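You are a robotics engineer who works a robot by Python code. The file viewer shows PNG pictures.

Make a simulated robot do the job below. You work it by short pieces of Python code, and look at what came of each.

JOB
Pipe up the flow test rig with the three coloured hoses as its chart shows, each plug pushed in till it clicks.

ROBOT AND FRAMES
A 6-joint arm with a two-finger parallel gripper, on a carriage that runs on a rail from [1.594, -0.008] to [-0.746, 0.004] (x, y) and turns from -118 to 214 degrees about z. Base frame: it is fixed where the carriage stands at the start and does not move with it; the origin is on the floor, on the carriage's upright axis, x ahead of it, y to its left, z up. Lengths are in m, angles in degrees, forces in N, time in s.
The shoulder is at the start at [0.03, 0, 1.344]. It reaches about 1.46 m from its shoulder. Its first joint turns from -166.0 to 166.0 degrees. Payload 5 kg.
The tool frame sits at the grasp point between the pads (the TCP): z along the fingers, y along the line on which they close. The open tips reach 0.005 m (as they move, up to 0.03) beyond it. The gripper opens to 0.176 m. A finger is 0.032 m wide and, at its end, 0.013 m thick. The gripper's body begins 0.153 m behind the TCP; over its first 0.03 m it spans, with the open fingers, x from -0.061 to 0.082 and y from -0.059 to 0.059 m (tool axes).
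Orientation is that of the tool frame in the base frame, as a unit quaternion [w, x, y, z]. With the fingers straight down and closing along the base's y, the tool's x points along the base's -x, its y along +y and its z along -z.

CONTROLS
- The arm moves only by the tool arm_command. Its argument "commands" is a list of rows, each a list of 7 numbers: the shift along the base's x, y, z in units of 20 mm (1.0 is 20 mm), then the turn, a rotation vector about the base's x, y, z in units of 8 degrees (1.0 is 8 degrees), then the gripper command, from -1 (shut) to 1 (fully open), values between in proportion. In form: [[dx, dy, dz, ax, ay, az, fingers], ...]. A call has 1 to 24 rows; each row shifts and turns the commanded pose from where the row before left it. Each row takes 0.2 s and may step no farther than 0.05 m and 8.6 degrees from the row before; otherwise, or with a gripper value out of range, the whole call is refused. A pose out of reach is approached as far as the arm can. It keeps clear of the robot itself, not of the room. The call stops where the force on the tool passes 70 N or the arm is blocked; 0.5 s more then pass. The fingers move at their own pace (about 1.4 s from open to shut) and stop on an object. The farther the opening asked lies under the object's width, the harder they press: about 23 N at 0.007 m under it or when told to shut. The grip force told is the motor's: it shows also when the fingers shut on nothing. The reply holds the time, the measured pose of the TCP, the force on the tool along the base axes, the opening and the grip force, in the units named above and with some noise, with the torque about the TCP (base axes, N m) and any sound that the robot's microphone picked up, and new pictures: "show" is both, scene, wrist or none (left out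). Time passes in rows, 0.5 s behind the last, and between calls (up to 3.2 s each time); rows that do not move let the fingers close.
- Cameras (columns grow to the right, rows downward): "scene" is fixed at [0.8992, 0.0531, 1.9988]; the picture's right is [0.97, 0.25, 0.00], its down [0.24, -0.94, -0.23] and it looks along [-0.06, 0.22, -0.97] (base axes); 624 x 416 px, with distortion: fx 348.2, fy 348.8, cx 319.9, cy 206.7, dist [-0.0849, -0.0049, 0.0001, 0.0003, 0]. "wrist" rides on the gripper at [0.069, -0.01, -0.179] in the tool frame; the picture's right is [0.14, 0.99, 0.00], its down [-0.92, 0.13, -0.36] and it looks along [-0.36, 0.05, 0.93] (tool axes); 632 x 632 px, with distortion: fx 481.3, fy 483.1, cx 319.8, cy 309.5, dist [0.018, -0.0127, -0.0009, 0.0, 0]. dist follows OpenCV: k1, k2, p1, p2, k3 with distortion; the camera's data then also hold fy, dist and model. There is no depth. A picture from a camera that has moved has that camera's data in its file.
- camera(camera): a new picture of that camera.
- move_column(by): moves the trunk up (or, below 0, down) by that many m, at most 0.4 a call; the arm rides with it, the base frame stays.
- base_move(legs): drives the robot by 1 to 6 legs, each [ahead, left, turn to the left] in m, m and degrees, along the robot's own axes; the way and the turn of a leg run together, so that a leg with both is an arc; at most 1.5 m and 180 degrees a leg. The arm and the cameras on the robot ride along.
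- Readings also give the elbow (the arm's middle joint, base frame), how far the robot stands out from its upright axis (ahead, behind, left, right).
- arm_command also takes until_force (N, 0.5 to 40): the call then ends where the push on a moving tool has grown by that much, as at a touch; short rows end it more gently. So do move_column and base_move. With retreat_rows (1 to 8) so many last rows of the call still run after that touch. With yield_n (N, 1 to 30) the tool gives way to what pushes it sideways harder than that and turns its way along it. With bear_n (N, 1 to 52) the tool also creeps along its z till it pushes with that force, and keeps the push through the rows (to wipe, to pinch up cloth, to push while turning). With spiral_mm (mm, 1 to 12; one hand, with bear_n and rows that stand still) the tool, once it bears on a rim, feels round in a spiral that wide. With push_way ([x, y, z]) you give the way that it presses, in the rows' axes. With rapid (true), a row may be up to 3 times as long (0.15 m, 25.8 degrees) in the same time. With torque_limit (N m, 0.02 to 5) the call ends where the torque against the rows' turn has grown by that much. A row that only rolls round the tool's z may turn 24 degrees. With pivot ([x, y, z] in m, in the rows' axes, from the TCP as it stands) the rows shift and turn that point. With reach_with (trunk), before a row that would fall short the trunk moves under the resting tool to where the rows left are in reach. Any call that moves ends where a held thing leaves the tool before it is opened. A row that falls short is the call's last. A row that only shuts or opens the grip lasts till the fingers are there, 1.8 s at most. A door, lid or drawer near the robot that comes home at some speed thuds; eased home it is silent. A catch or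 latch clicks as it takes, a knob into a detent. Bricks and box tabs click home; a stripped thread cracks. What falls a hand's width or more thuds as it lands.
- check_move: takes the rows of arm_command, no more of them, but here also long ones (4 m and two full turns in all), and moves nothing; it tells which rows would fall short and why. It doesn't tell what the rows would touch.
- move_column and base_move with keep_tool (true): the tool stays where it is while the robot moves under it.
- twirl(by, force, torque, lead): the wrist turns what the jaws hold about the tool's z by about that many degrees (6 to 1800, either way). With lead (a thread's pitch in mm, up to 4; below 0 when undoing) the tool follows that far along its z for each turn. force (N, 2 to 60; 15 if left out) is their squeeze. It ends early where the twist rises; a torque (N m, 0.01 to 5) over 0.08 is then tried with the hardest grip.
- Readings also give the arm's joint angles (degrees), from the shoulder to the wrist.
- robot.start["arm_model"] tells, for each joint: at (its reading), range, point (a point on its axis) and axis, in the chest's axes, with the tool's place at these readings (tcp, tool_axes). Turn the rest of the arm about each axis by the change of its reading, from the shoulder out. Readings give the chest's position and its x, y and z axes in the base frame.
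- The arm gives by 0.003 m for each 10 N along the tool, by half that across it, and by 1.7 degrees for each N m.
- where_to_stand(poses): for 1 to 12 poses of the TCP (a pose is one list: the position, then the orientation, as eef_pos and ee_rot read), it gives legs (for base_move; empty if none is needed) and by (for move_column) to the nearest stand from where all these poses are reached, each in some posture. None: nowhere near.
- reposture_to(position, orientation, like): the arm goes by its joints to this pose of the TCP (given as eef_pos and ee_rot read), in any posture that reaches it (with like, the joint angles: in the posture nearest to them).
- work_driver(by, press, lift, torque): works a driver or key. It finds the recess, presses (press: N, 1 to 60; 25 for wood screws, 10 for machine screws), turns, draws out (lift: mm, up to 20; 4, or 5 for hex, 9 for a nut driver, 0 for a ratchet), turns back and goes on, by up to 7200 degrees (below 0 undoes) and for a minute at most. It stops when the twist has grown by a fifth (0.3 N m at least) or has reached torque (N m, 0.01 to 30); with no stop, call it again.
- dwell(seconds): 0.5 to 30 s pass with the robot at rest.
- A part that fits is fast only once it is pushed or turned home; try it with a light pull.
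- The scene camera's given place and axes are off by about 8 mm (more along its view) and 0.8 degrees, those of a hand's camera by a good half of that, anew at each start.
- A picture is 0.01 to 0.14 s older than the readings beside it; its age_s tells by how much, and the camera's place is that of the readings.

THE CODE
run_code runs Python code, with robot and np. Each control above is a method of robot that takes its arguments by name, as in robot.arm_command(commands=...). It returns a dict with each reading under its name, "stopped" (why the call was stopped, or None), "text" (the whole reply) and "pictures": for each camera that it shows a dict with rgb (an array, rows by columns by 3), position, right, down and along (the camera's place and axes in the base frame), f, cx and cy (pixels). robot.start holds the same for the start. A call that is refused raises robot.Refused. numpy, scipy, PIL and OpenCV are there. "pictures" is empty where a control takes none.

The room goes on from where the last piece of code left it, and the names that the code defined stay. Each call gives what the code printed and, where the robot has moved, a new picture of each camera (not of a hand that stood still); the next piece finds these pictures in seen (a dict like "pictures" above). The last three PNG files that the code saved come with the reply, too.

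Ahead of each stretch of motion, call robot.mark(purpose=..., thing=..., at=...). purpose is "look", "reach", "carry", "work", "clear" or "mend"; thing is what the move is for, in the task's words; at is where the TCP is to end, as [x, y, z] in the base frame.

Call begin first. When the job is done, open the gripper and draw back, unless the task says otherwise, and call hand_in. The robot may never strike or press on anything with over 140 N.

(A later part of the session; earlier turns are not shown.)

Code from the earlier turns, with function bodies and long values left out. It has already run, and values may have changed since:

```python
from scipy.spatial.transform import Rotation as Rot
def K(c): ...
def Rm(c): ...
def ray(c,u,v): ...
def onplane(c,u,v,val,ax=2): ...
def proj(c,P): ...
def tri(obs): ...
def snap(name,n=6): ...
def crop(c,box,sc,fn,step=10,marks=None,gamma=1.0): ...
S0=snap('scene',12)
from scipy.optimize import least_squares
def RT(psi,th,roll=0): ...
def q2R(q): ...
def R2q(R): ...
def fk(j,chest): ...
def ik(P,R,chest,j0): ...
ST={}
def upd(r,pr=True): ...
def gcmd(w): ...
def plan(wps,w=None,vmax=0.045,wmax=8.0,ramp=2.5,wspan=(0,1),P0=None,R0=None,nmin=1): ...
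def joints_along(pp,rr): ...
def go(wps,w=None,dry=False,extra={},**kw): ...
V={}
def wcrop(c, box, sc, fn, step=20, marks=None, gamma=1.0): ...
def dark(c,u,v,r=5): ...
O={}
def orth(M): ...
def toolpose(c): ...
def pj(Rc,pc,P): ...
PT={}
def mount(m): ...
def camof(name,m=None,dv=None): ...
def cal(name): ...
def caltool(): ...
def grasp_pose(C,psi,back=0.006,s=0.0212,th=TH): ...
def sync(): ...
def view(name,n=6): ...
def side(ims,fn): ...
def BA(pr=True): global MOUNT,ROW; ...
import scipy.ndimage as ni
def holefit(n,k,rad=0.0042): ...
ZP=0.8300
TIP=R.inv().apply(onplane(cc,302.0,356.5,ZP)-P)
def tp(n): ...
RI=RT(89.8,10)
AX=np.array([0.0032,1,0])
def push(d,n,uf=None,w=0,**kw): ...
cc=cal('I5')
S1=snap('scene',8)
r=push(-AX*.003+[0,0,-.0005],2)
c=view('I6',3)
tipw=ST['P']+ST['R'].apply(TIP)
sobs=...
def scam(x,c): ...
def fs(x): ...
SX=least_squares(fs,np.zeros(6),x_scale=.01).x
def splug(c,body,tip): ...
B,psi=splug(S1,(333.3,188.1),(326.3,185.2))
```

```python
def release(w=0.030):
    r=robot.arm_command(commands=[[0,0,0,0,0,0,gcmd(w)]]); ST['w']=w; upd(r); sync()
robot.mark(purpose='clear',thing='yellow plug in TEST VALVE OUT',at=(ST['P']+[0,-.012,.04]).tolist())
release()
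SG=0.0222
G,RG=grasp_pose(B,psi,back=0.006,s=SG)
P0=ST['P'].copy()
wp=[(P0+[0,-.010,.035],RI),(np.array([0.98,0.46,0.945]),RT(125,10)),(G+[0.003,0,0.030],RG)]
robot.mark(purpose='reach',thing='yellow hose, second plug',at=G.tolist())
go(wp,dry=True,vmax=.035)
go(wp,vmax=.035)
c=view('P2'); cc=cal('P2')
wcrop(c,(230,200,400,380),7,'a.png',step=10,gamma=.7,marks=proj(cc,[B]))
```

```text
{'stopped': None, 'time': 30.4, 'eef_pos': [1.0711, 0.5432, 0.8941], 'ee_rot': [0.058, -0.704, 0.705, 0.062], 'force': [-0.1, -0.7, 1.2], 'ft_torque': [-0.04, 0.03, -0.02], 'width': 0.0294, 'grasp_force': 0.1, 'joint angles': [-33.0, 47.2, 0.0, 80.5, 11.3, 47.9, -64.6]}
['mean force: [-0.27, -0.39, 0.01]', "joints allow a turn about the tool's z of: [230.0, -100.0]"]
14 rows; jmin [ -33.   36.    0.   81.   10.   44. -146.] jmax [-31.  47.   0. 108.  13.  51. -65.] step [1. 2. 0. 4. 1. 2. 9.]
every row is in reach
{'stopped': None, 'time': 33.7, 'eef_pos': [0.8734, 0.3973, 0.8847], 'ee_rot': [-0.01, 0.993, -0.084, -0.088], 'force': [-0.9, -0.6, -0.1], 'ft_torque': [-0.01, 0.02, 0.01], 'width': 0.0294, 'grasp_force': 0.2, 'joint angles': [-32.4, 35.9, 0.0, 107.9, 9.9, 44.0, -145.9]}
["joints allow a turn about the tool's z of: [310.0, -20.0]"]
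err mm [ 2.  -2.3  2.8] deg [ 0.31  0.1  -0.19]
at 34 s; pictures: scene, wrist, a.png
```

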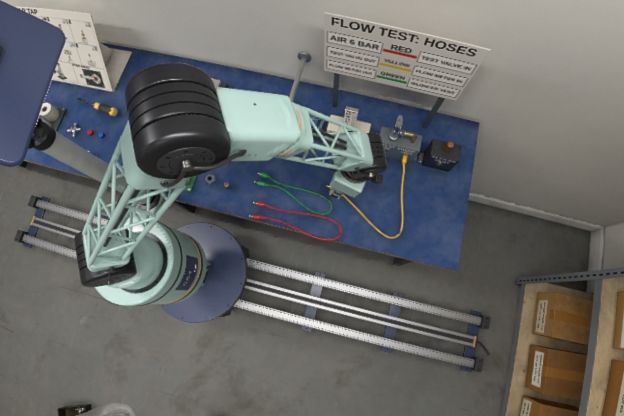

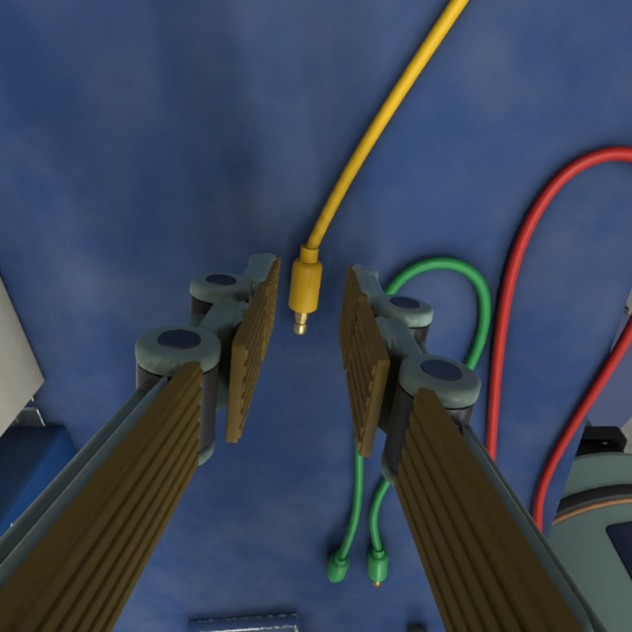

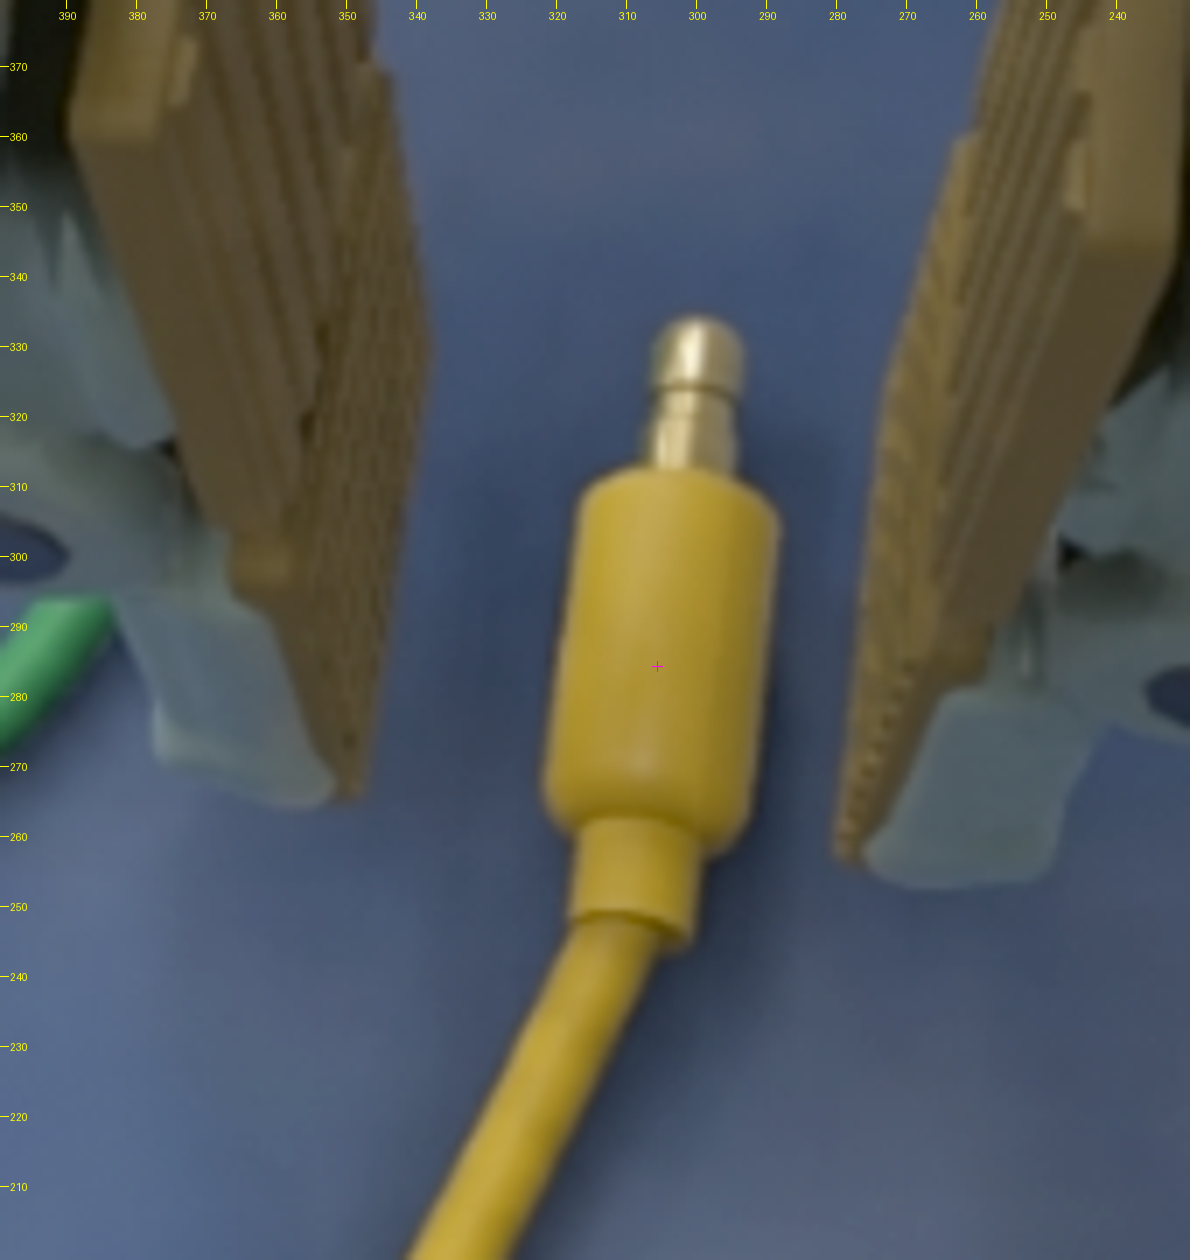

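```python
cc=cal('P2')
def wplug(cc,body,tip,z=ZP):
    B=onplane(cc,*body,z);T=onplane(cc,*tip,z); psi=np.degrees(np.arctan2(*(T-B)[[1,0]]))%360; print(np.round(B,4),round(psi,1),'len',np.linalg.norm(T-B)); return B,psi
wplug(cal('L3'),(313.5,285),(307.4,334))
B,psi=wplug(cc,(305.3,285.5),(299.4,334))
G,RG=grasp_pose(B,psi,back=0.008,s=SG); print(G,ST['P'])
r=go([(G,RG)],vmax=.01,ramp=1,extra=dict(until_force=4))
c=view('G2'); print((ST['P']-G)*1e3)
wcrop(c,(230,220,400,400),6,'a.png',step=10,gamma=.7)
```

```text
[0.7    0.4662 0.83  ] 186.7 len 0.029617549034704028
[0.8579 0.4014 0.83  ] 170.6 len 0.030340146491440383
[0.86963299 0.39950176 0.85186273] [0.87327658 0.3962966  0.88409091]
{'stopped': "stopped in row 5: the force on the tool changed by as much as was asked; the commanded pose now lies on the row's line, as far along as the tool got", 'time': 35.9, 'eef_pos': [0.8684, 0.4006, 0.8514], 'ee_rot': [-0.006, 0.993, -0.082, -0.087], 'force': [-0.1, 0.5, 0.3], 'ft_torque': [-0.02, 0.0, -0.01], 'width': 0.0294, 'grasp_force': 0.1, 'joint angles': [-32.9, 38.1, 0.0, 108.8, 10.2, 41.0, -146.1]}
["joints allow a turn about the tool's z of: [310.0, -20.0]", "stopped in row 5: the force on the tool changed by as much as was asked; the commanded pose now lies on the row's line, as far along as the tool got"]
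err mm [-1.2  1.1 -0.5] deg [-0.13  0.03 -0.06]
[0.55346931 0.67092934 0.20138809]
at 36 s; pictures: scene, wrist, a.png
```

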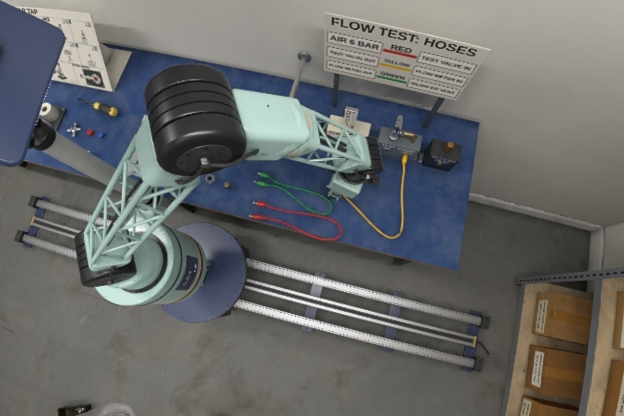

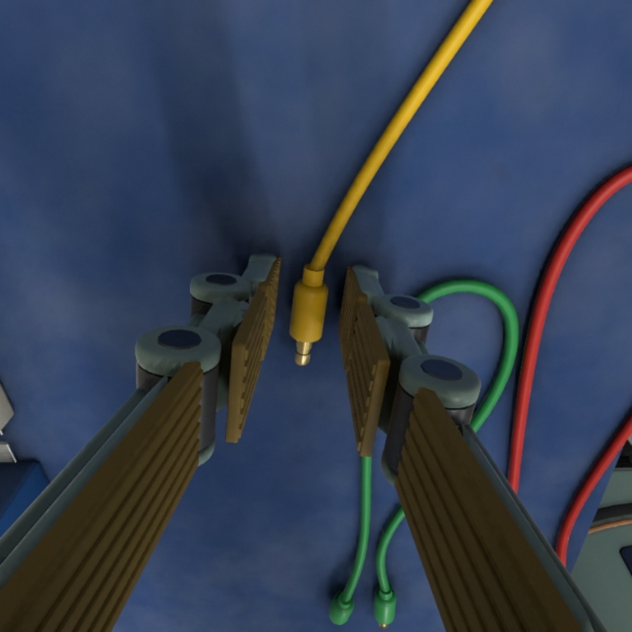

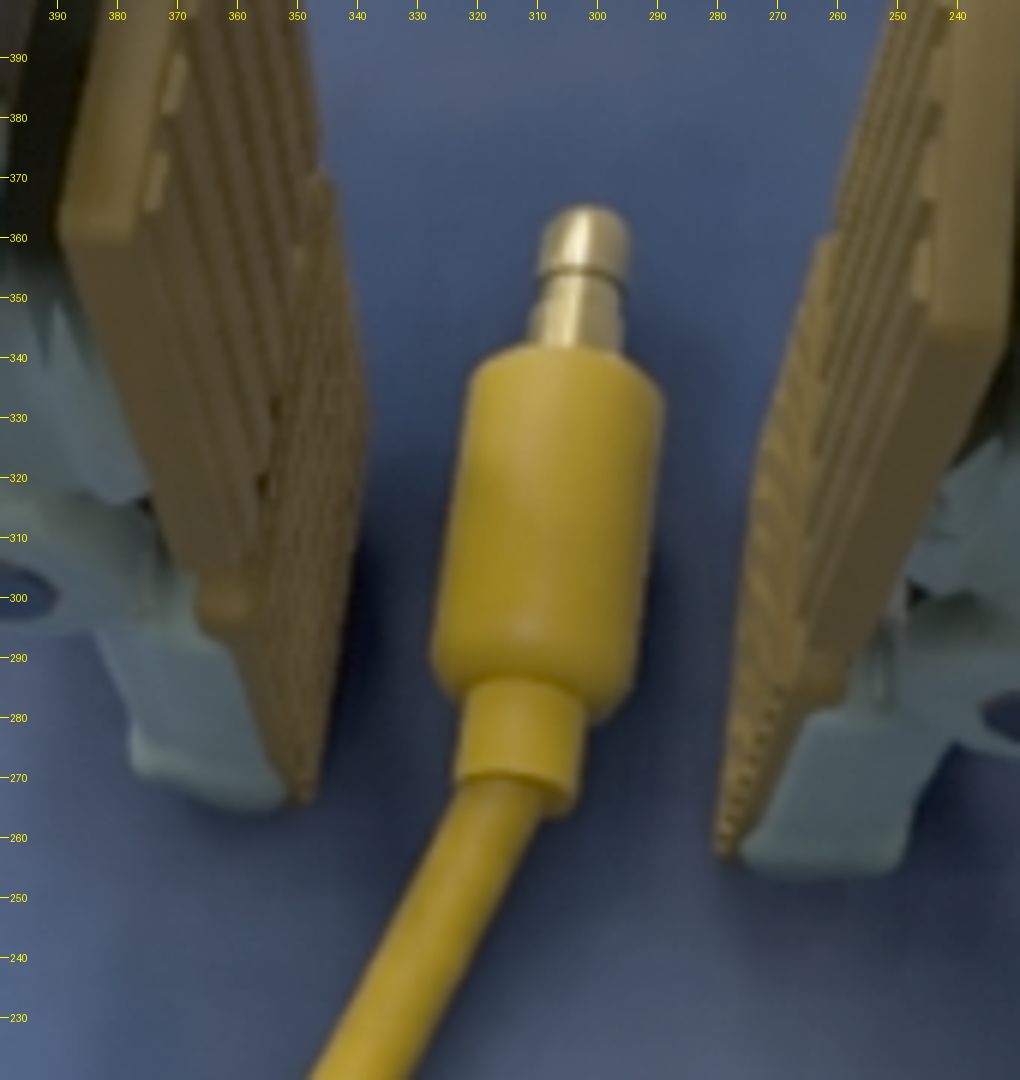

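```python
def close():
    r=upd(robot.arm_command(commands=[[0,0,0.02,0,0,0,-1],[0,0,0,0,0,0,-1]])); ST['w']=0; return r
r=close()
c=view('G2c',4); print(ST['P'])
wcrop(c,(250,240,370,400),6,'a.png',step=10,gamma=.7)
assert 0.013<r['width']<0.016
TIP=TIP+RT(90,10).inv().apply([0,.0042,0])   # first guess from the picture before closing
Pp=PT['c']-0.008*AX+[0,0,-.0007]-RI.apply(TIP)
robot.mark(purpose='carry',thing='yellow hose plug to FLOW METER IN',at=Pp.tolist())
P0=ST['P'].copy()
wp=[(P0+[-.002,.008,.03],RT(163,10)),(np.array([0.835,0.475,0.90]),RT(105,10)),(Pp,RI)]
go(wp,vmax=.03,wmax=7.5)
c=view('J1'); cc=cal('J1'); tipw=ST['P']+ST['R'].apply(TIP); print('tip-c',(tipw-PT['c'])*1e3)
wcrop(c,(250,240,370,410),7,'b.png',step=10,gamma=.7,marks=proj(cc,[PT['c'],tipw]))
```

```text
{'stopped': None, 'time': 36.9, 'eef_pos': [0.8684, 0.4006, 0.8514], 'ee_rot': [-0.006, 0.993, -0.082, -0.088], 'force': [-0.6, 0.4, -0.1], 'ft_torque': [-0.02, 0.0, -0.01], 'width': 0.0148, 'grasp_force': 22.7, 'joint angles': [-32.9, 38.1, 0.0, 108.8, 10.2, 41.0, -146.1]}
["joints allow a turn about the tool's z of: [310.0, -20.0]"]
[0.87016361 0.40027128 0.85197784]
{'stopped': None, 'time': 40.1, 'eef_pos': [0.8253, 0.5176, 0.8915], 'ee_rot': [0.06, -0.704, 0.705, 0.065], 'force': [-0.1, -0.1, 0.0], 'ft_torque': [-0.1, -0.03, 0.03], 'width': 0.0151, 'grasp_force': 22.5, 'joint angles': [-42.1, 33.2, 0.0, 113.2, 16.7, 28.2, -62.4]}
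["joints allow a turn about the tool's z of: [230.0, -110.0]"]
err mm [-1.   3.2 -1.1] deg [0.14 0.41 0.15]
tip-c [-2.07372171 -5.43419413 -2.5939886 ]
at 40 s; pictures: scene, wrist, a.png, b.png
```

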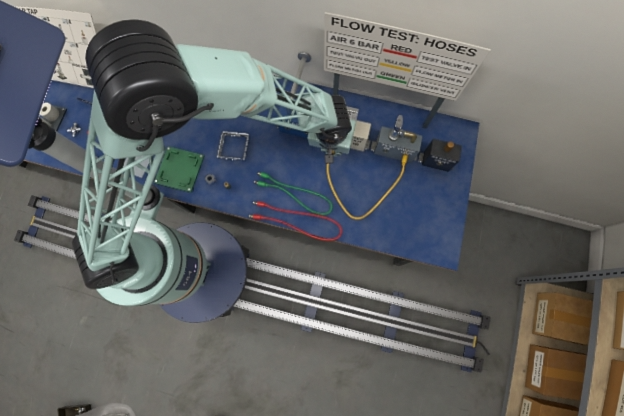

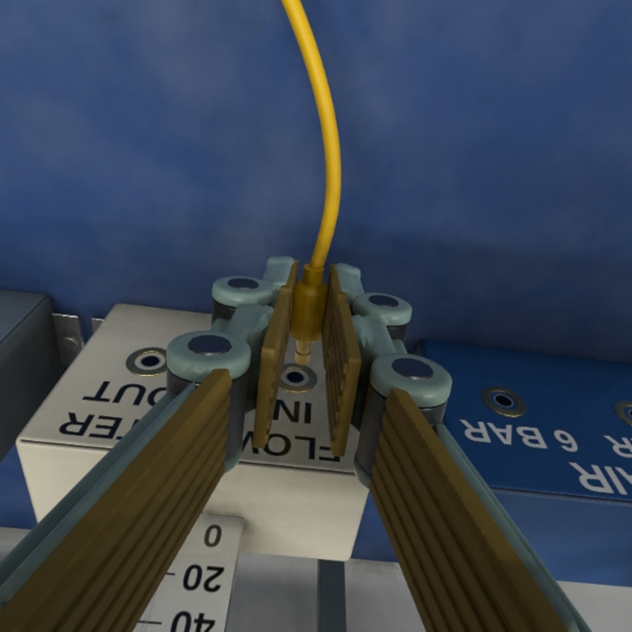

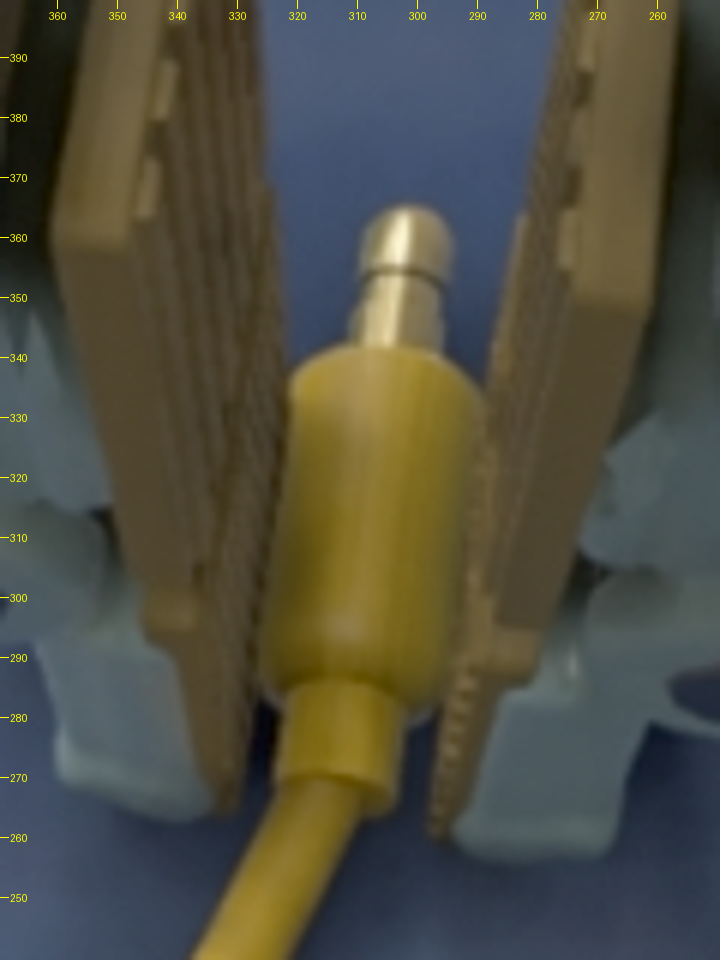

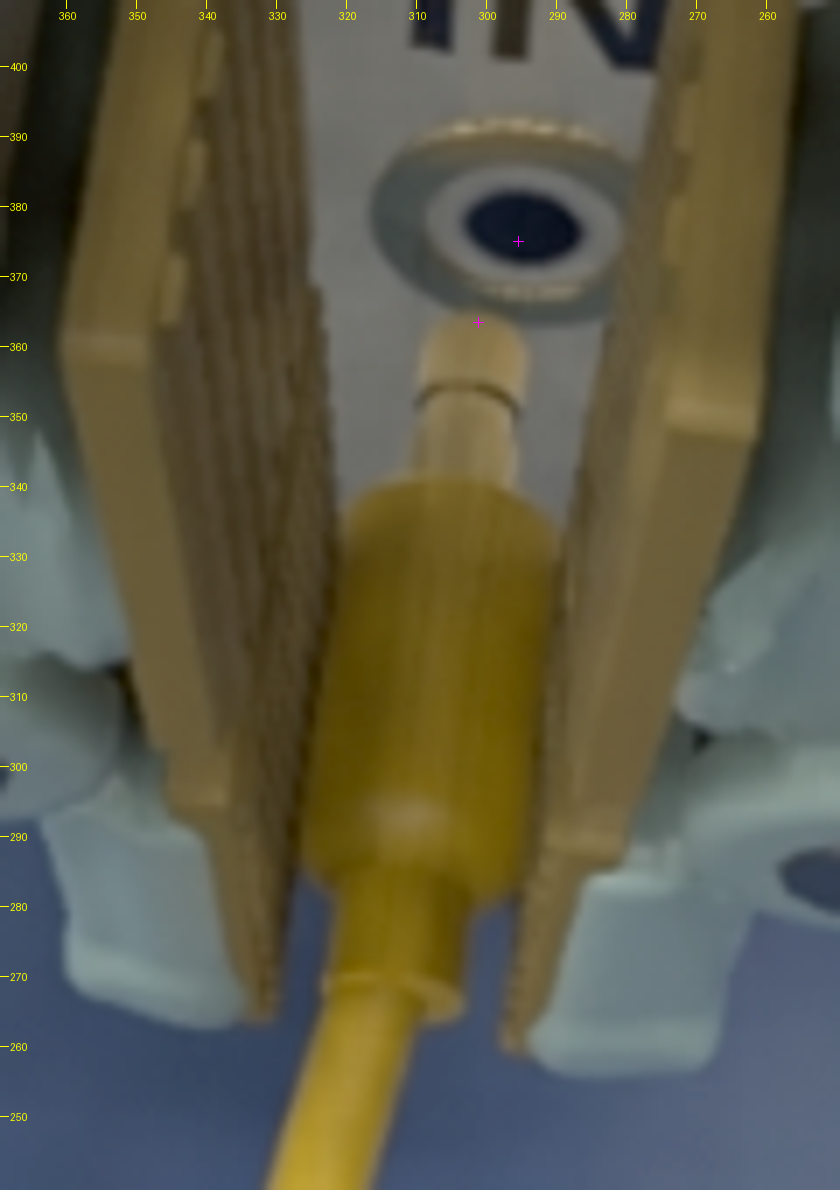

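```python
def addsock(n,ks,r=11):
    cc=cal(n)
    for k in ks:
        u,v=proj(cc,[PT[k]])[0]; O[n][k]=dark(V[n],u,v,r); print(k,np.round([u,v],1),np.round(O[n][k],1))
addsock('J1','bcd'); addsock('I2','fg')
BA()
def tipfrom(n,uv,z=ZP):
    P,R=tp(n); return R.inv().apply(onplane(cal(n),*uv,z)-P)
print('first plug now',tipfrom('G1c',(302,356.5)))
P,R=tp('I2'); print('I2 tip-f',(P+R.apply(tipfrom('G1c',(302,356.5)))-PT['f'])*1e3)
TIP=tipfrom('G2c',(301.3,365.2)); print(TIP)
P,R=tp('J1'); off=P+R.apply(TIP)-PT['c']; print('tip-c',off*1e3)
```

```text
b [504.  398.5] [503.  400.3]
c [295.4 375. ] [294.7 376.9]
d [150.5 359.2] [149.9 360.9]
f [302.  361.8] [301.6 361.8]
g [ 49.2 332.6] [ 47.6 332.4]
L1 [ 0.7 -0.   0.3] [ 0.05 -0.04 -0.04] {'a': [0.2, 0.1], 'b': [-0.1, -0.0], 'c': [-0.1, 0.0], 'd': [0.0, -0.1], 'e': [0.0, -0.0], 'f': [-0.1, 0.0]}
L2 [-0.1  0.3  0.2] [-0.03  0.01  0.  ] {'b': [-0.0, -0.1], 'c': [-0.1, 0.1]}
L3 [-0.2 -0.2 -0.5] [ 0.   -0.04 -0.  ] {'a': [-0.0, -0.1], 'b': [0.1, 0.1]}
G1 [ 0.4 -0.  -0.3] [-0.01  0.   -0.01] {'b': [0.0, -0.0]}
G1c [-0.4  0.4  0.5] [ 0.01 -0.    0.02] {'b': [-0.0, 0.0]}
C1 [-0.5  0.2 -0.3] [-0.01  0.03  0.01] {'d': [-0.0, 0.0], 'g': [0.0, -0.0]}
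I1b [ 0.3 -0.4  0.7] [ 0.01 -0.03 -0.02] {'f': [0.1, 0.0], 'g': [-0.1, -0.0]}
I2 [-0.1  0.3 -0.3] [-0.    0.01  0.01] {'f': [-0.0, -0.0], 'g': [0.1, 0.0]}
J1 [-0.1 -0.6 -0.3] [-0.01 -0.    0.01] {'b': [0.0, 0.0], 'c': [-0.0, -0.1], 'd': [-0.0, 0.0]}
mount mm [ 4.1  4.5 -0.2] deg [-0.13 -0.04  0.47] zf [0.0251 0.0021 0.0261] row [ 0.5639 -0.0042  0.8707] yaw -0.24106442858463756
{'a': [0.6518, 0.565, 0.8707], 'b': [0.7219, 0.5648, 0.8707], 'br': [0.7558, 0.5654, 0.8239], 'btr': [0.7554, 0.5656, 0.9256], 'c': [0.8266, 0.5642, 0.8706], 'd': [0.8964, 0.5639, 0.8707], 'e': [1.0013, 0.5635, 0.8707], 'f': [1.0713, 0.5632, 0.8706], 'g': [1.1914, 0.5627, 0.8707], 'g2': [0.6119, 0.3586, 0.8299], 'wl': [0.7929, 0.5654, 0.8224], 'wr': [0.9309, 0.5645, 0.8234], 'y1': [0.6997, 0.4663, 0.829], 'y1t': [0.6722, 0.4632, 0.8308], 'y2': [0.7012, 0.4252, 0.8304]}
first plug now [-3.26992253e-02  3.42848883e-05  2.87611856e-02]
I2 tip-f [ 0.13585322 -3.50123575  0.39974603]
[-0.03747151  0.00024446  0.02887144]
tip-c [-2.53810712 -5.91439413 -2.09150547]
at 40 s; pictures: none, as the robot has not moved
```

```python
def offset(n,k):
    """tip minus socket, with the socket taken from this picture (on its known face plane / height mix)"""
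    cc=cal(n); P,R=tp(n); tipw=P+R.apply(TIP)
    u,v=proj(cc,[PT[k]])[0]; uv=dark(V[n],u,v,10); O[n][k]=uv
    d=ray(cc,*uv); S=cc['position']+d*np.dot(PT[k]-cc['position'],d)
    print(n,'socket px',np.round([u,v],1),np.round(uv,1),'tip-socket mm',np.round((tipw-S)*1e3,2)); return tipw-S
AIM=np.array([0,-0.003,-0.0005])
def lineup(off,name,k):
    d=AIM-off
    go([(ST['P']+[d[0],d[1]*.4,d[2]],ST['R']),(ST['P']+d,ST['R'])],vmax=.005,ramp=1)
    view(name,4); return offset(name,k)
off=lineup(off,'J2','c')
wcrop(V['J2'],(250,300,350,410),6,'a.png',step=10,gamma=.7)
if abs(off[0])<.001 and abs(off[2]-AIM[2])<.001:
    robot.mark(purpose='work',thing='yellow plug into FLOW METER IN',at=(ST['P']+AX*.021).tolist())
    r=push(AX*(.0235-off[1])+[-off[0],0,AIM[2]-off[2]],11,uf=30)
    c=view('J3',4); print('depth',(ST['P']+ST['R'].apply(TIP)-PT['c'])*1e3)
    wcrop(c,(250,250,360,400),6,'b.png',step=10,gamma=.6)
```

```text
{'stopped': None, 'time': 44.4, 'eef_pos': [0.8271, 0.5182, 0.8939], 'ee_rot': [0.06, -0.704, 0.705, 0.065], 'force': [1.2, 0.7, -0.3], 'ft_torque': [0.02, 0.0, 0.07], 'width': 0.0151, 'grasp_force': 22.1, 'joint angles': [-42.0, 33.2, 0.0, 112.7, 16.5, 28.7, -62.3]}
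["joints allow a turn about the tool's z of: [230.0, -110.0]"]
err mm [ 0.2 -1.6  1.6] deg [0.08 0.05 0.1 ]
J2 socket px [300.2 370.5] [299.8 372.4] tip-socket mm [-0.23 -4.83  0.4 ]
{'stopped': None, 'time': 47.2, 'eef_pos': [0.8263, 0.5429, 0.8925], 'ee_rot': [0.054, -0.705, 0.705, 0.06], 'force': [-1.7, -18.0, 1.6], 'ft_torque': [-0.49, 0.06, 0.04], 'width': 0.0149, 'grasp_force': 22.7, 'joint angles': [-43.8, 34.4, 0.0, 110.0, 13.8, 30.3, -58.0]}
["joints allow a turn about the tool's z of: [230.0, -110.0]", 'heard: snap']
depth [-0.26939292 20.48724534 -0.59793269]
at 47 s; pictures: scene, wrist, a.png, b.png
```

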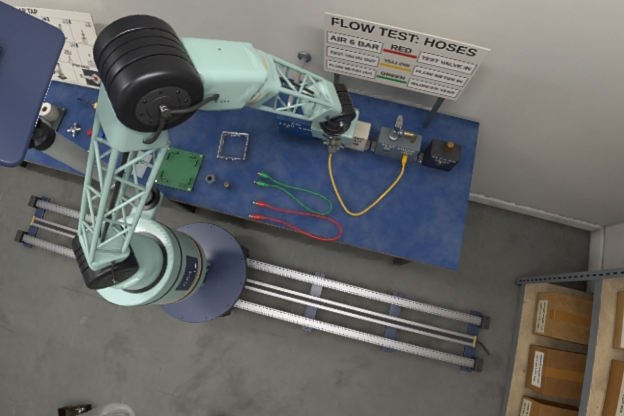

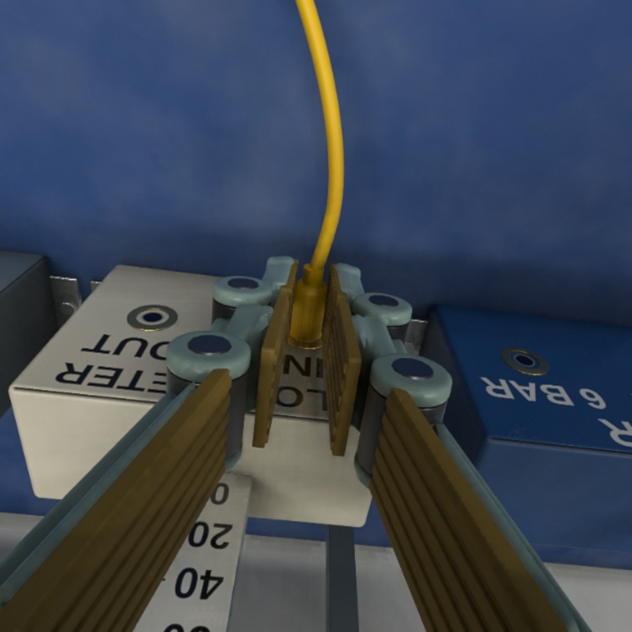

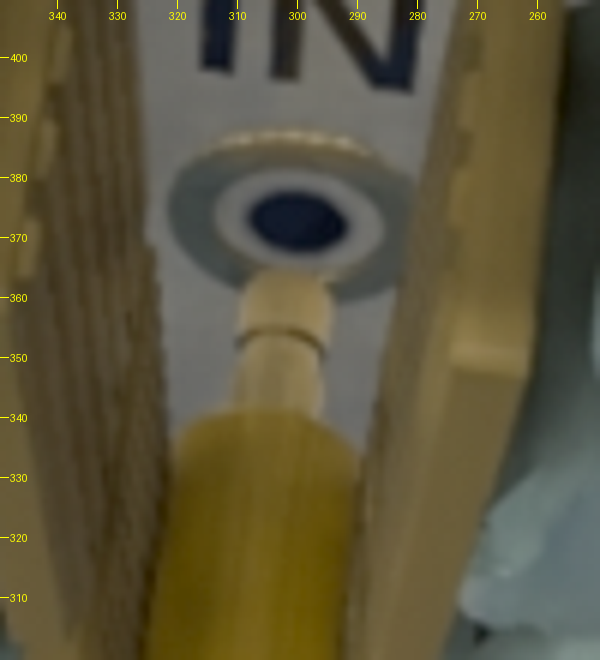

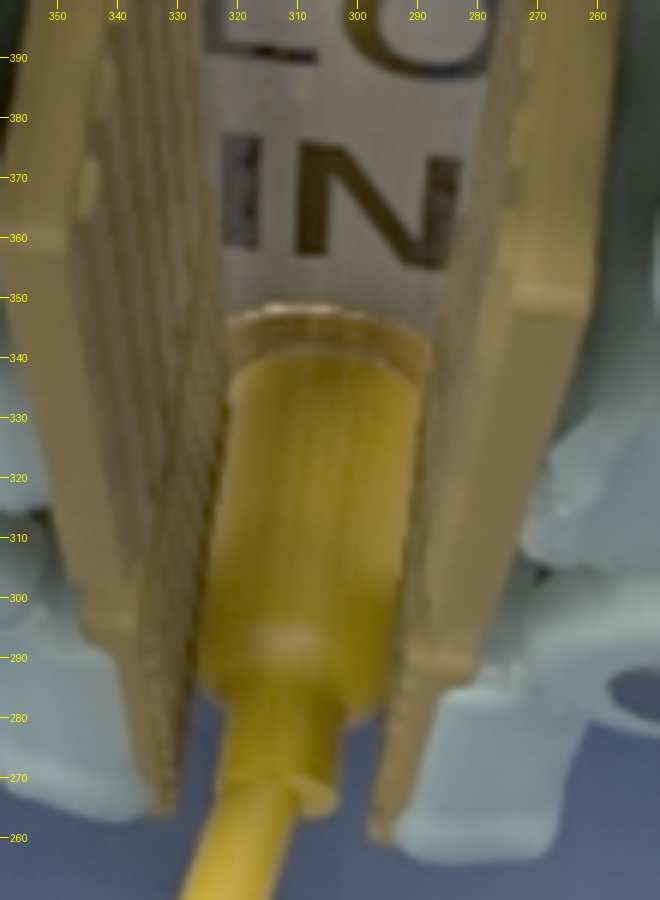

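```python
r=push(-AX*.0085,4,uf=25)
c=view('J4',3); print('depth',(ST['P']+ST['R'].apply(TIP)-PT['c'])*1e3)
side([wcrop(V['L1'],(535,200,625,275),8,None,step=10,gamma=.7),wcrop(V['P2'],(315,520,400,595),8,None,step=10,gamma=.7)],'a.png')
side([wcrop(V['G2'],(315,560,410,632),8,None,step=10,gamma=.7),wcrop(c,(250,250,360,400),4,None,step=10,gamma=.6)],'b.png')
```

```text
{'stopped': None, 'time': 48.3, 'eef_pos': [0.8262, 0.5424, 0.8921], 'ee_rot': [0.062, -0.704, 0.705, 0.065], 'force': [0.6, 10.9, -2.0], 'ft_torque': [0.11, -0.04, 0.01], 'width': 0.0149, 'grasp_force': 22.7, 'joint angles': [-43.4, 34.1, 0.0, 110.8, 15.9, 29.1, -60.2]}
["joints allow a turn about the tool's z of: [230.0, -110.0]"]
depth [-1.27027616 18.57010931  0.20286636]
at 48 s; pictures: scene, wrist, a.png, b.png
```

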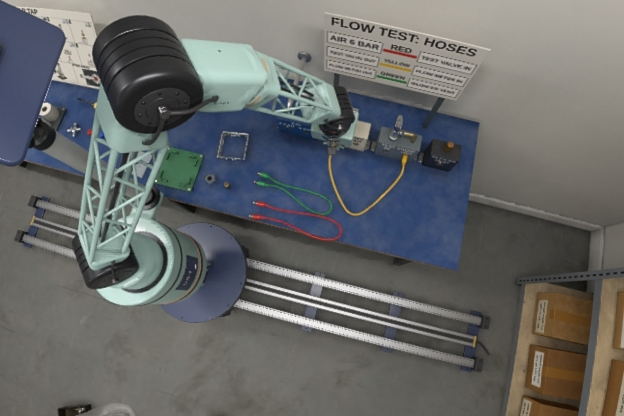

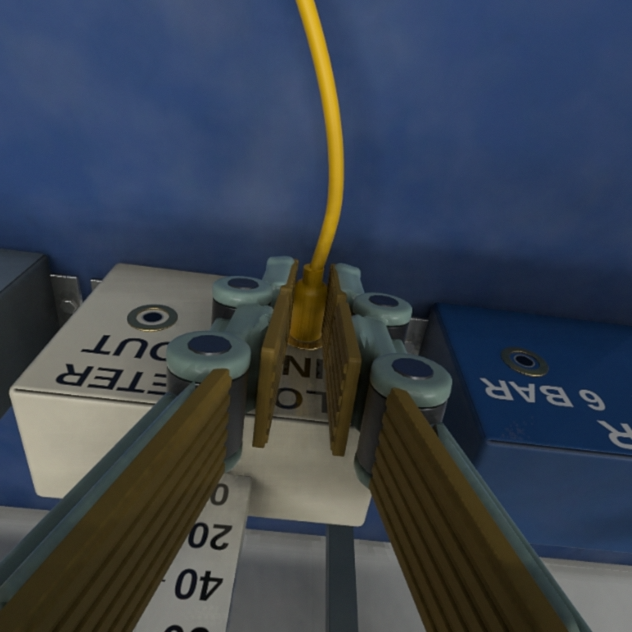

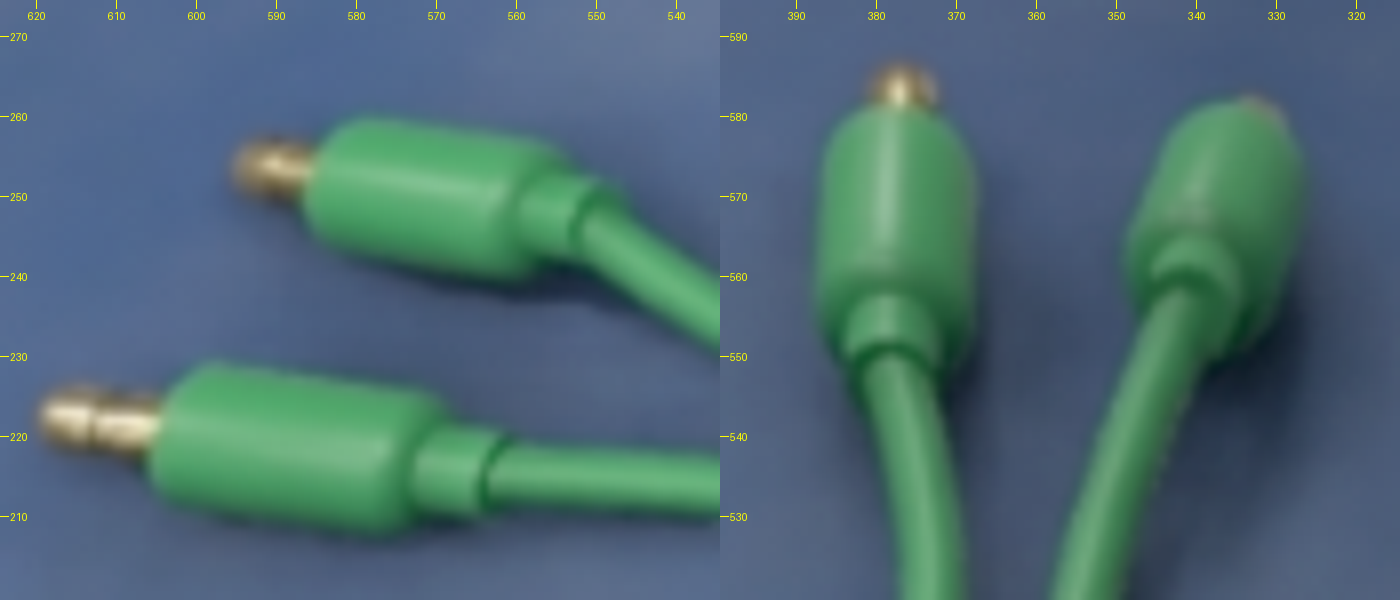

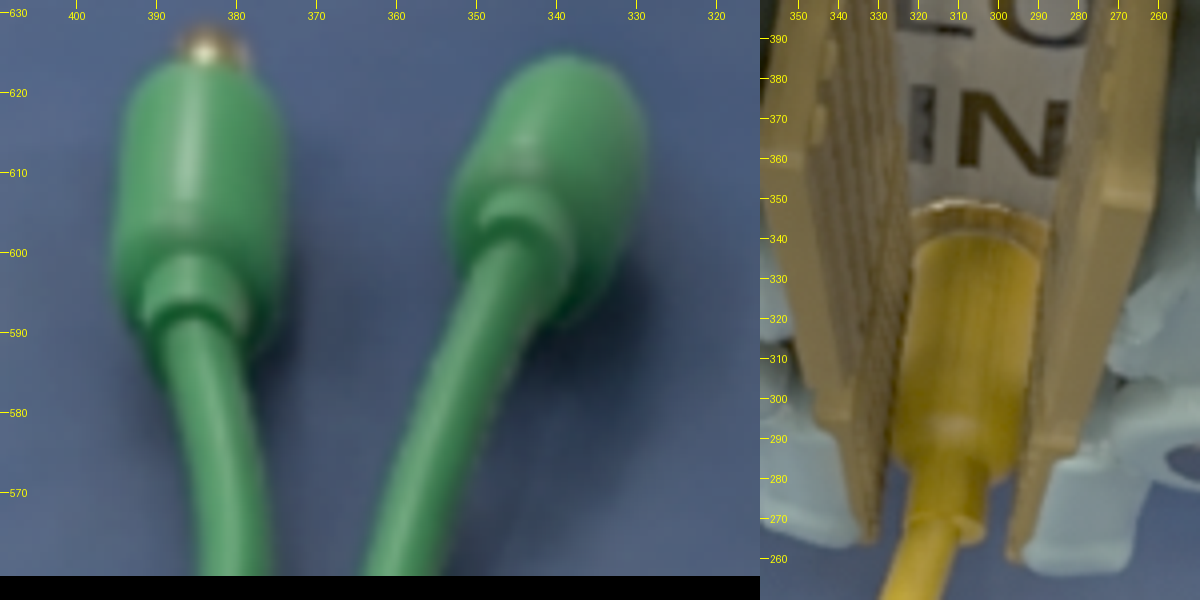

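```python
from scipy.spatial import ConvexHull
DIM=np.array([7.4,14.0,3.5,31.0,4.6,22.5])/1e3  # body r, half length, nose r, nose end, neck r, neck end
ANG=np.linspace(0,2*np.pi,40,endpoint=False)
def parts(D):
    rb,hl,rn,sn,rk,sk=D
    body=[(-hl,rb-.0022),(-hl+.0007,rb-.0009),(-hl+.0022,rb),(hl-.001,rb),(hl,rb-.0009)]
    nose=[(hl,rn),(sn-.003,rn),(sn-.0015,rn*.88),(sn-.0004,rn*.62),(sn,rn*.4)]
    neck=[(-sk,rk),(-hl,rk)]
    return [body,nose,neck]
def axis(psi,pit):
    p,q=np.radians(psi),np.radians(pit); return np.array([np.cos(p)*np.cos(q),np.sin(p)*np.cos(q),np.sin(q)])
def rings(C,a,prof):
    e1=np.cross(a,[0.01,0.02,1]);e1/=np.linalg.norm(e1);e2=np.cross(a,e1)
    return np.concatenate([C+s*a+r*(np.outer(np.cos(ANG),e1)+np.outer(np.sin(ANG),e2)) for s,r in prof])
def fgmap(c):
    a=c['rgb'].astype(float); return np.maximum(a[...,0],a[...,1])-a[...,2]
def contour(cc,C,a,D):
    hs=[]
    for pr in parts(D):
        uv=pj(Rm(cc),cc['position'],rings(C,a,pr)); hs.append((uv,ConvexHull(uv)))
    out=[]
    for i,(uv,h) in enumerate(hs):
        vs=h.vertices
        for k in range(len(vs)):
            p,q=uv[vs[k]],uv[vs[(k+1)%len(vs)]];L=np.linalg.norm(q-p)
            if L<1e-6: continue
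            n=np.array([q[1]-p[1],p[0]-q[0]])/L; m=max(1,int(L/1.5))
            for t in (np.arange(m)+.5)/m:
                x=p+t*(q-p)
                if any(j!=i and (hs[j][1].equations@np.r_[x,1]).max()<1.5 for j in range(3)): continue
                out.append((i,vs[k],vs[(k+1)%len(vs)],t,n,x,min(L/m,1.5)))
    return out
def fitplug(names,C,psi,pit,fitdim=False,zprior=None,it=6,pr=True):
    x=np.r_[C,psi,pit,DIM]
    for itn in range(it):
        data=[]; rng=4 if itn<3 else 2
        for n in names:
            cc=cal(n);F=fgmap(cc); ts=np.arange(-rng,rng+.01,.25)
            for (i,a,b,t,nn,p,w) in contour(cc,x[:3],axis(*x[3:5]),x[5:]):
                q=p+np.outer(ts,nn)
                if q.min()<1 or q.max()>630: continue
                f=ni.map_coordinates(F,[q[:,1],q[:,0]],order=1); z=np.where((f[:-1]>0)&(f[1:]<=0))[0]
                if len(z)!=1 or f[0]<6 or f[-1]>-4: continue
                z=z[0]; tt=ts[z]+.25*f[z]/(f[z]-f[z+1]); data.append((n,i,a,b,t,nn,p+tt*nn,w))
        cs={n:cal(n) for n in names}
        def f(y):
            y=y if fitdim else np.r_[y,DIM]
            U={n:[pj(Rm(cs[n]),cs[n]['position'],rings(y[:3],axis(*y[3:5]),pr_)) for pr_ in parts(y[5:])] for n in names}
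            r=[np.sqrt(w)*np.dot(U[n][i][a]*(1-t)+U[n][i][b]*t-e,nn) for n,i,a,b,t,nn,e,w in data]
            if zprior is not None: r.append((y[2]-zprior(y[4]))/.0001)
            return np.array(r)
        s=least_squares(f,x if fitdim else x[:5],x_scale=[.001]*3+[3,3]+([.001]*6 if fitdim else []),loss='soft_l1',f_scale=.5)
        x=s.x if fitdim else np.r_[s.x,DIM]
    if pr: print(names,'C',np.round(x[:3],4),'psi %.1f pit %.1f'%tuple(x[3:5]),'rms %.2f n %d'%(np.sqrt(np.mean(s.fun**2)),len(data)),np.round(x[5:]*1e3,2) if fitdim else '')
    return x
def cmarks(n,x): return [c[5] for c in contour(cal(n),x[:3],axis(*x[3:5]),x[5:])][::4]
x=fitplug(['L1','L2','L3','G1'],PT['y1'],186.7,0,fitdim=True)
x2=fitplug(['P2','G2'],B,170.6,0,fitdim=True,zprior=lambda p:.830)
DIM=x2[5:].copy()
xg1=fitplug(['L1','P2','G2'],np.array([.609,.389,.833]),176,-14)
xg2=fitplug(['L1','P2','G2'],PT['g2'],180,0)
for n,b in (('G1',PT['y1']),('L3',PT['y1'])): fitplug([n],b,186.7,0,zprior=lambda p:.830)
side([wcrop(V['G2'],(270,250,350,380),6,None,step=10,gamma=.7,marks=cmarks('G2',x2)),wcrop(V['L1'],(535,200,625,275),6,None,step=10,gamma=.7,marks=cmarks('L1',xg1)+cmarks('L1',xg2)),wcrop(V['P2'],(315,520,400,595),6,None,step=10,gamma=.7,marks=cmarks('P2',xg1)+cmarks('P2',xg2))],'a.png')
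```

```text
['L1', 'L2', 'L3', 'G1'] C [0.6999 0.4667 0.8284] psi 186.8 pit 2.4 rms 0.40 n 516 [ 8.02 13.3   3.47 29.01  5.13 20.9 ]
['P2', 'G2'] C [0.8592 0.4019 0.83  ] psi 171.1 pit -12.1 rms 0.63 n 273 [ 8.01 14.6   3.56 35.85  4.89 24.84]
['L1', 'P2', 'G2'] C [0.6101 0.3906 0.8293] psi 171.9 pit -14.7 rms 0.78 n 129 
['L1', 'P2', 'G2'] C [0.6137 0.3595 0.8289] psi 180.3 pit -6.6 rms 0.67 n 204 
['G1'] C [0.7002 0.4668 0.83  ] psi 187.2 pit -13.6 rms 0.37 n 140 
['L3'] C [0.7005 0.4667 0.83  ] psi 187.3 pit -15.1 rms 0.36 n 135
at 48 s; pictures: a.png
```

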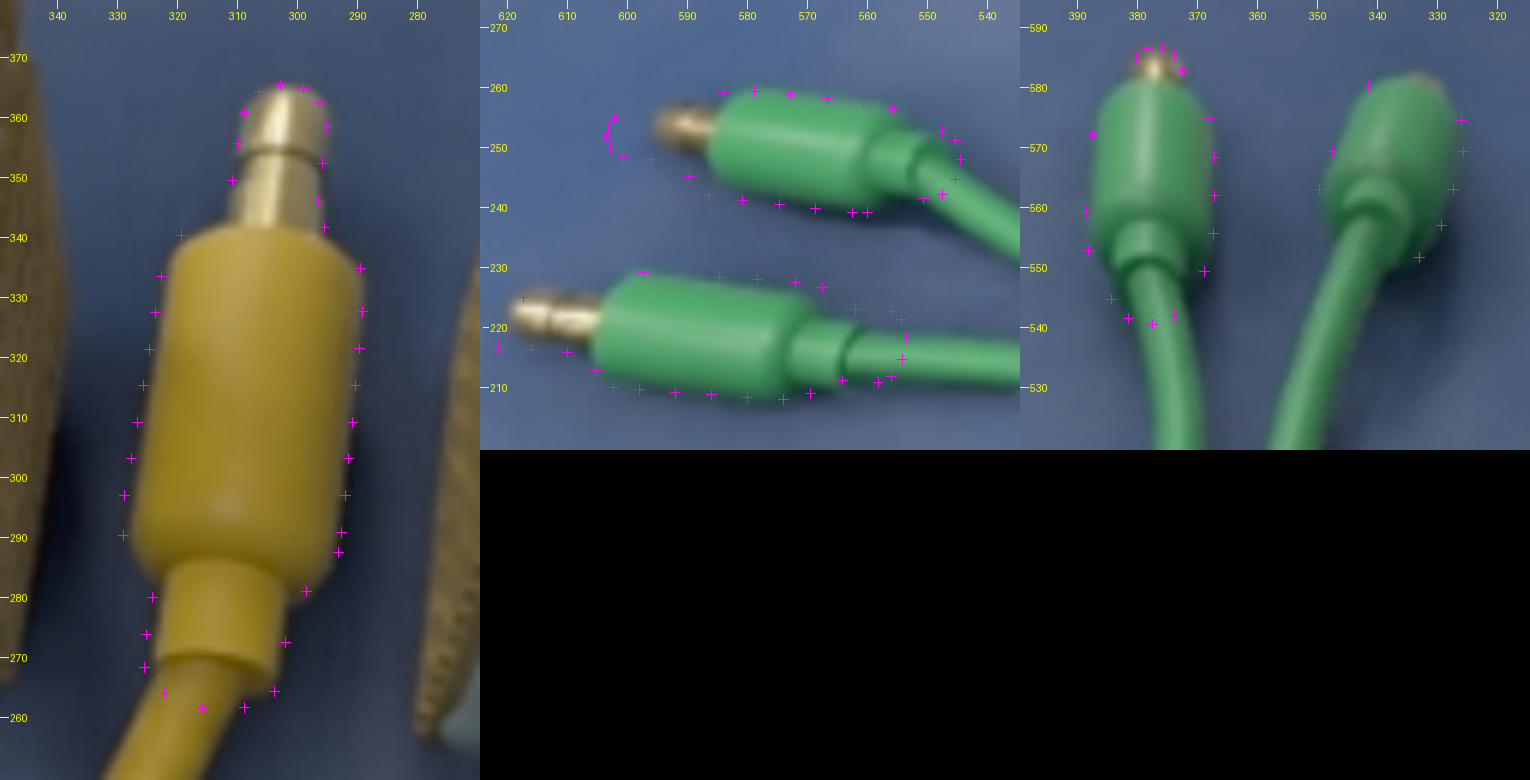

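```python
def fitplug(names,C,psi,pit,fitdim=False,zprior=None,pprior=None,it=6,pr=True):
    x=np.r_[C,psi,pit,DIM]
    for itn in range(it):
        data=[]; rng=4.5 if itn<3 else 2.5
        for n in names:
            cc=cal(n);F=fgmap(cc); ts=np.arange(-rng,rng+.01,.25)
            for (i,a,b,t,nn,p,w) in contour(cc,x[:3],axis(*x[3:5]),x[5:]):
                q=p+np.outer(ts,nn)
                if q.min()<1 or q.max()>630: continue
                f=ni.map_coordinates(F,[q[:,1],q[:,0]],order=1)
                if f[0]<6 or f[-1]>-4: continue
                f=f-(f[0]+f[-1])/2; z=np.where((f[:-1]>0)&(f[1:]<=0))[0]
                if len(z)!=1: continue
                z=z[0]; tt=ts[z]+.25*f[z]/(f[z]-f[z+1]); data.append((n,i,a,b,t,nn,p+tt*nn,w))
        cs={n:cal(n) for n in names}
        def f(y):
            y=y if fitdim else np.r_[y,DIM]
            U={n:[pj(Rm(cs[n]),cs[n]['position'],rings(y[:3],axis(*y[3:5]),pr_)) for pr_ in parts(y[5:])] for n in names}
            r=[np.sqrt(w)*np.dot(U[n][i][a]*(1-t)+U[n][i][b]*t-e,nn) for n,i,a,b,t,nn,e,w in data]
            if zprior is not None: r+=[(y[2]-zprior(y[4]))/.001]*100
            if pprior is not None: r+=[(y[4]-pprior)/1.]*100
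            return np.array(r)
        s=least_squares(f,x if fitdim else x[:5],x_scale=[.001]*3+[3,3]+([.001]*6 if fitdim else []),loss='soft_l1',f_scale=.5)
        x=s.x if fitdim else np.r_[s.x,DIM]
    if pr: print(names,'C',np.round(x[:3],4),'psi %.1f pit %.1f'%tuple(x[3:5]),'rms %.2f n %d'%(np.sqrt(np.mean(s.fun[:len(data)]**2)),len(data)),np.round(x[5:]*1e3,2) if fitdim else '')
    return x
DIM=np.array([7.5,13.3,3.4,29.5,4.8,21])/1e3
x=fitplug(['L1','L2','L3','G1'],PT['y1'],186.7,0,fitdim=True)
x=fitplug(['L3','G1'],PT['y1'],186.7,0,fitdim=True,zprior=lambda p:.8295,pprior=0)
x2=fitplug(['P2','G2'],B,170.6,0,fitdim=True,zprior=lambda p:.8295,pprior=0)
DIM=(x[5:]+x2[5:])/2
xg1=fitplug(['L1','P2','G2'],np.array([.609,.389,.833]),176,-14)
xg2=fitplug(['L1','P2','G2'],PT['g2'],180,0)
for n,b,p in (('G1',PT['y1'],186.7),('L3',PT['y1'],186.7),('P2',B,170.6),('G2',B,170.6)): fitplug([n],b,p,0,zprior=lambda p:.8295);fitplug([n],b,p,0)
side([wcrop(V['G2'],(270,250,350,380),6,None,step=10,gamma=.7,marks=cmarks('G2',x2)),wcrop(V['L1'],(535,200,625,275),6,None,step=10,gamma=.7,marks=cmarks('L1',xg1)+cmarks('L1',xg2)),wcrop(V['P2'],(315,520,400,595),6,None,step=10,gamma=.7,marks=cmarks('P2',xg1)+cmarks('P2',xg2))],'a.png')
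```

```text
['L1', 'L2', 'L3', 'G1'] C [0.7001 0.4666 0.8289] psi 186.3 pit 1.9 rms 0.22 n 466 [ 7.18 13.1   2.95 28.77  4.1  20.47]
['L3', 'G1'] C [0.7005 0.4667 0.8295] psi 186.3 pit 0.0 rms 0.24 n 257 [ 7.16 13.24  2.97 29.36  4.04 20.96]
['P2', 'G2'] C [0.8589 0.4018 0.8295] psi 170.3 pit -0.0 rms 0.42 n 235 [ 7.18 13.23  2.99 29.94  4.05 19.94]
['L1', 'P2', 'G2'] C [0.6133 0.3904 0.8311] psi 170.4 pit -12.0 rms 0.28 n 166 
['L1', 'P2', 'G2'] C [0.6128 0.3594 0.8287] psi 179.5 pit -1.0 rms 0.23 n 238 
['G1'] C [0.7003 0.4667 0.8295] psi 186.3 pit -0.6 rms 0.15 n 126 
['G1'] C [0.7006 0.4668 0.8299] psi 186.3 pit -0.8 rms 0.14 n 127 
['L3'] C [0.7007 0.4666 0.8295] psi 186.5 pit -1.0 rms 0.15 n 132 
['L3'] C [0.701  0.4667 0.8299] psi 186.5 pit -1.2 rms 0.15 n 133 
['P2'] C [0.8586 0.4016 0.8295] psi 170.4 pit 1.2 rms 0.23 n 130 
['P2'] C [0.8605 0.4013 0.833 ] psi 170.5 pit -0.5 rms 0.17 n 136 
['G2'] C [0.8595 0.4019 0.8295] psi 170.4 pit 1.9 rms 0.19 n 118 
['G2'] C [0.8609 0.4018 0.8318] psi 170.6 pit 0.8 rms 0.17 n 134
at 48 s; pictures: a.png
```

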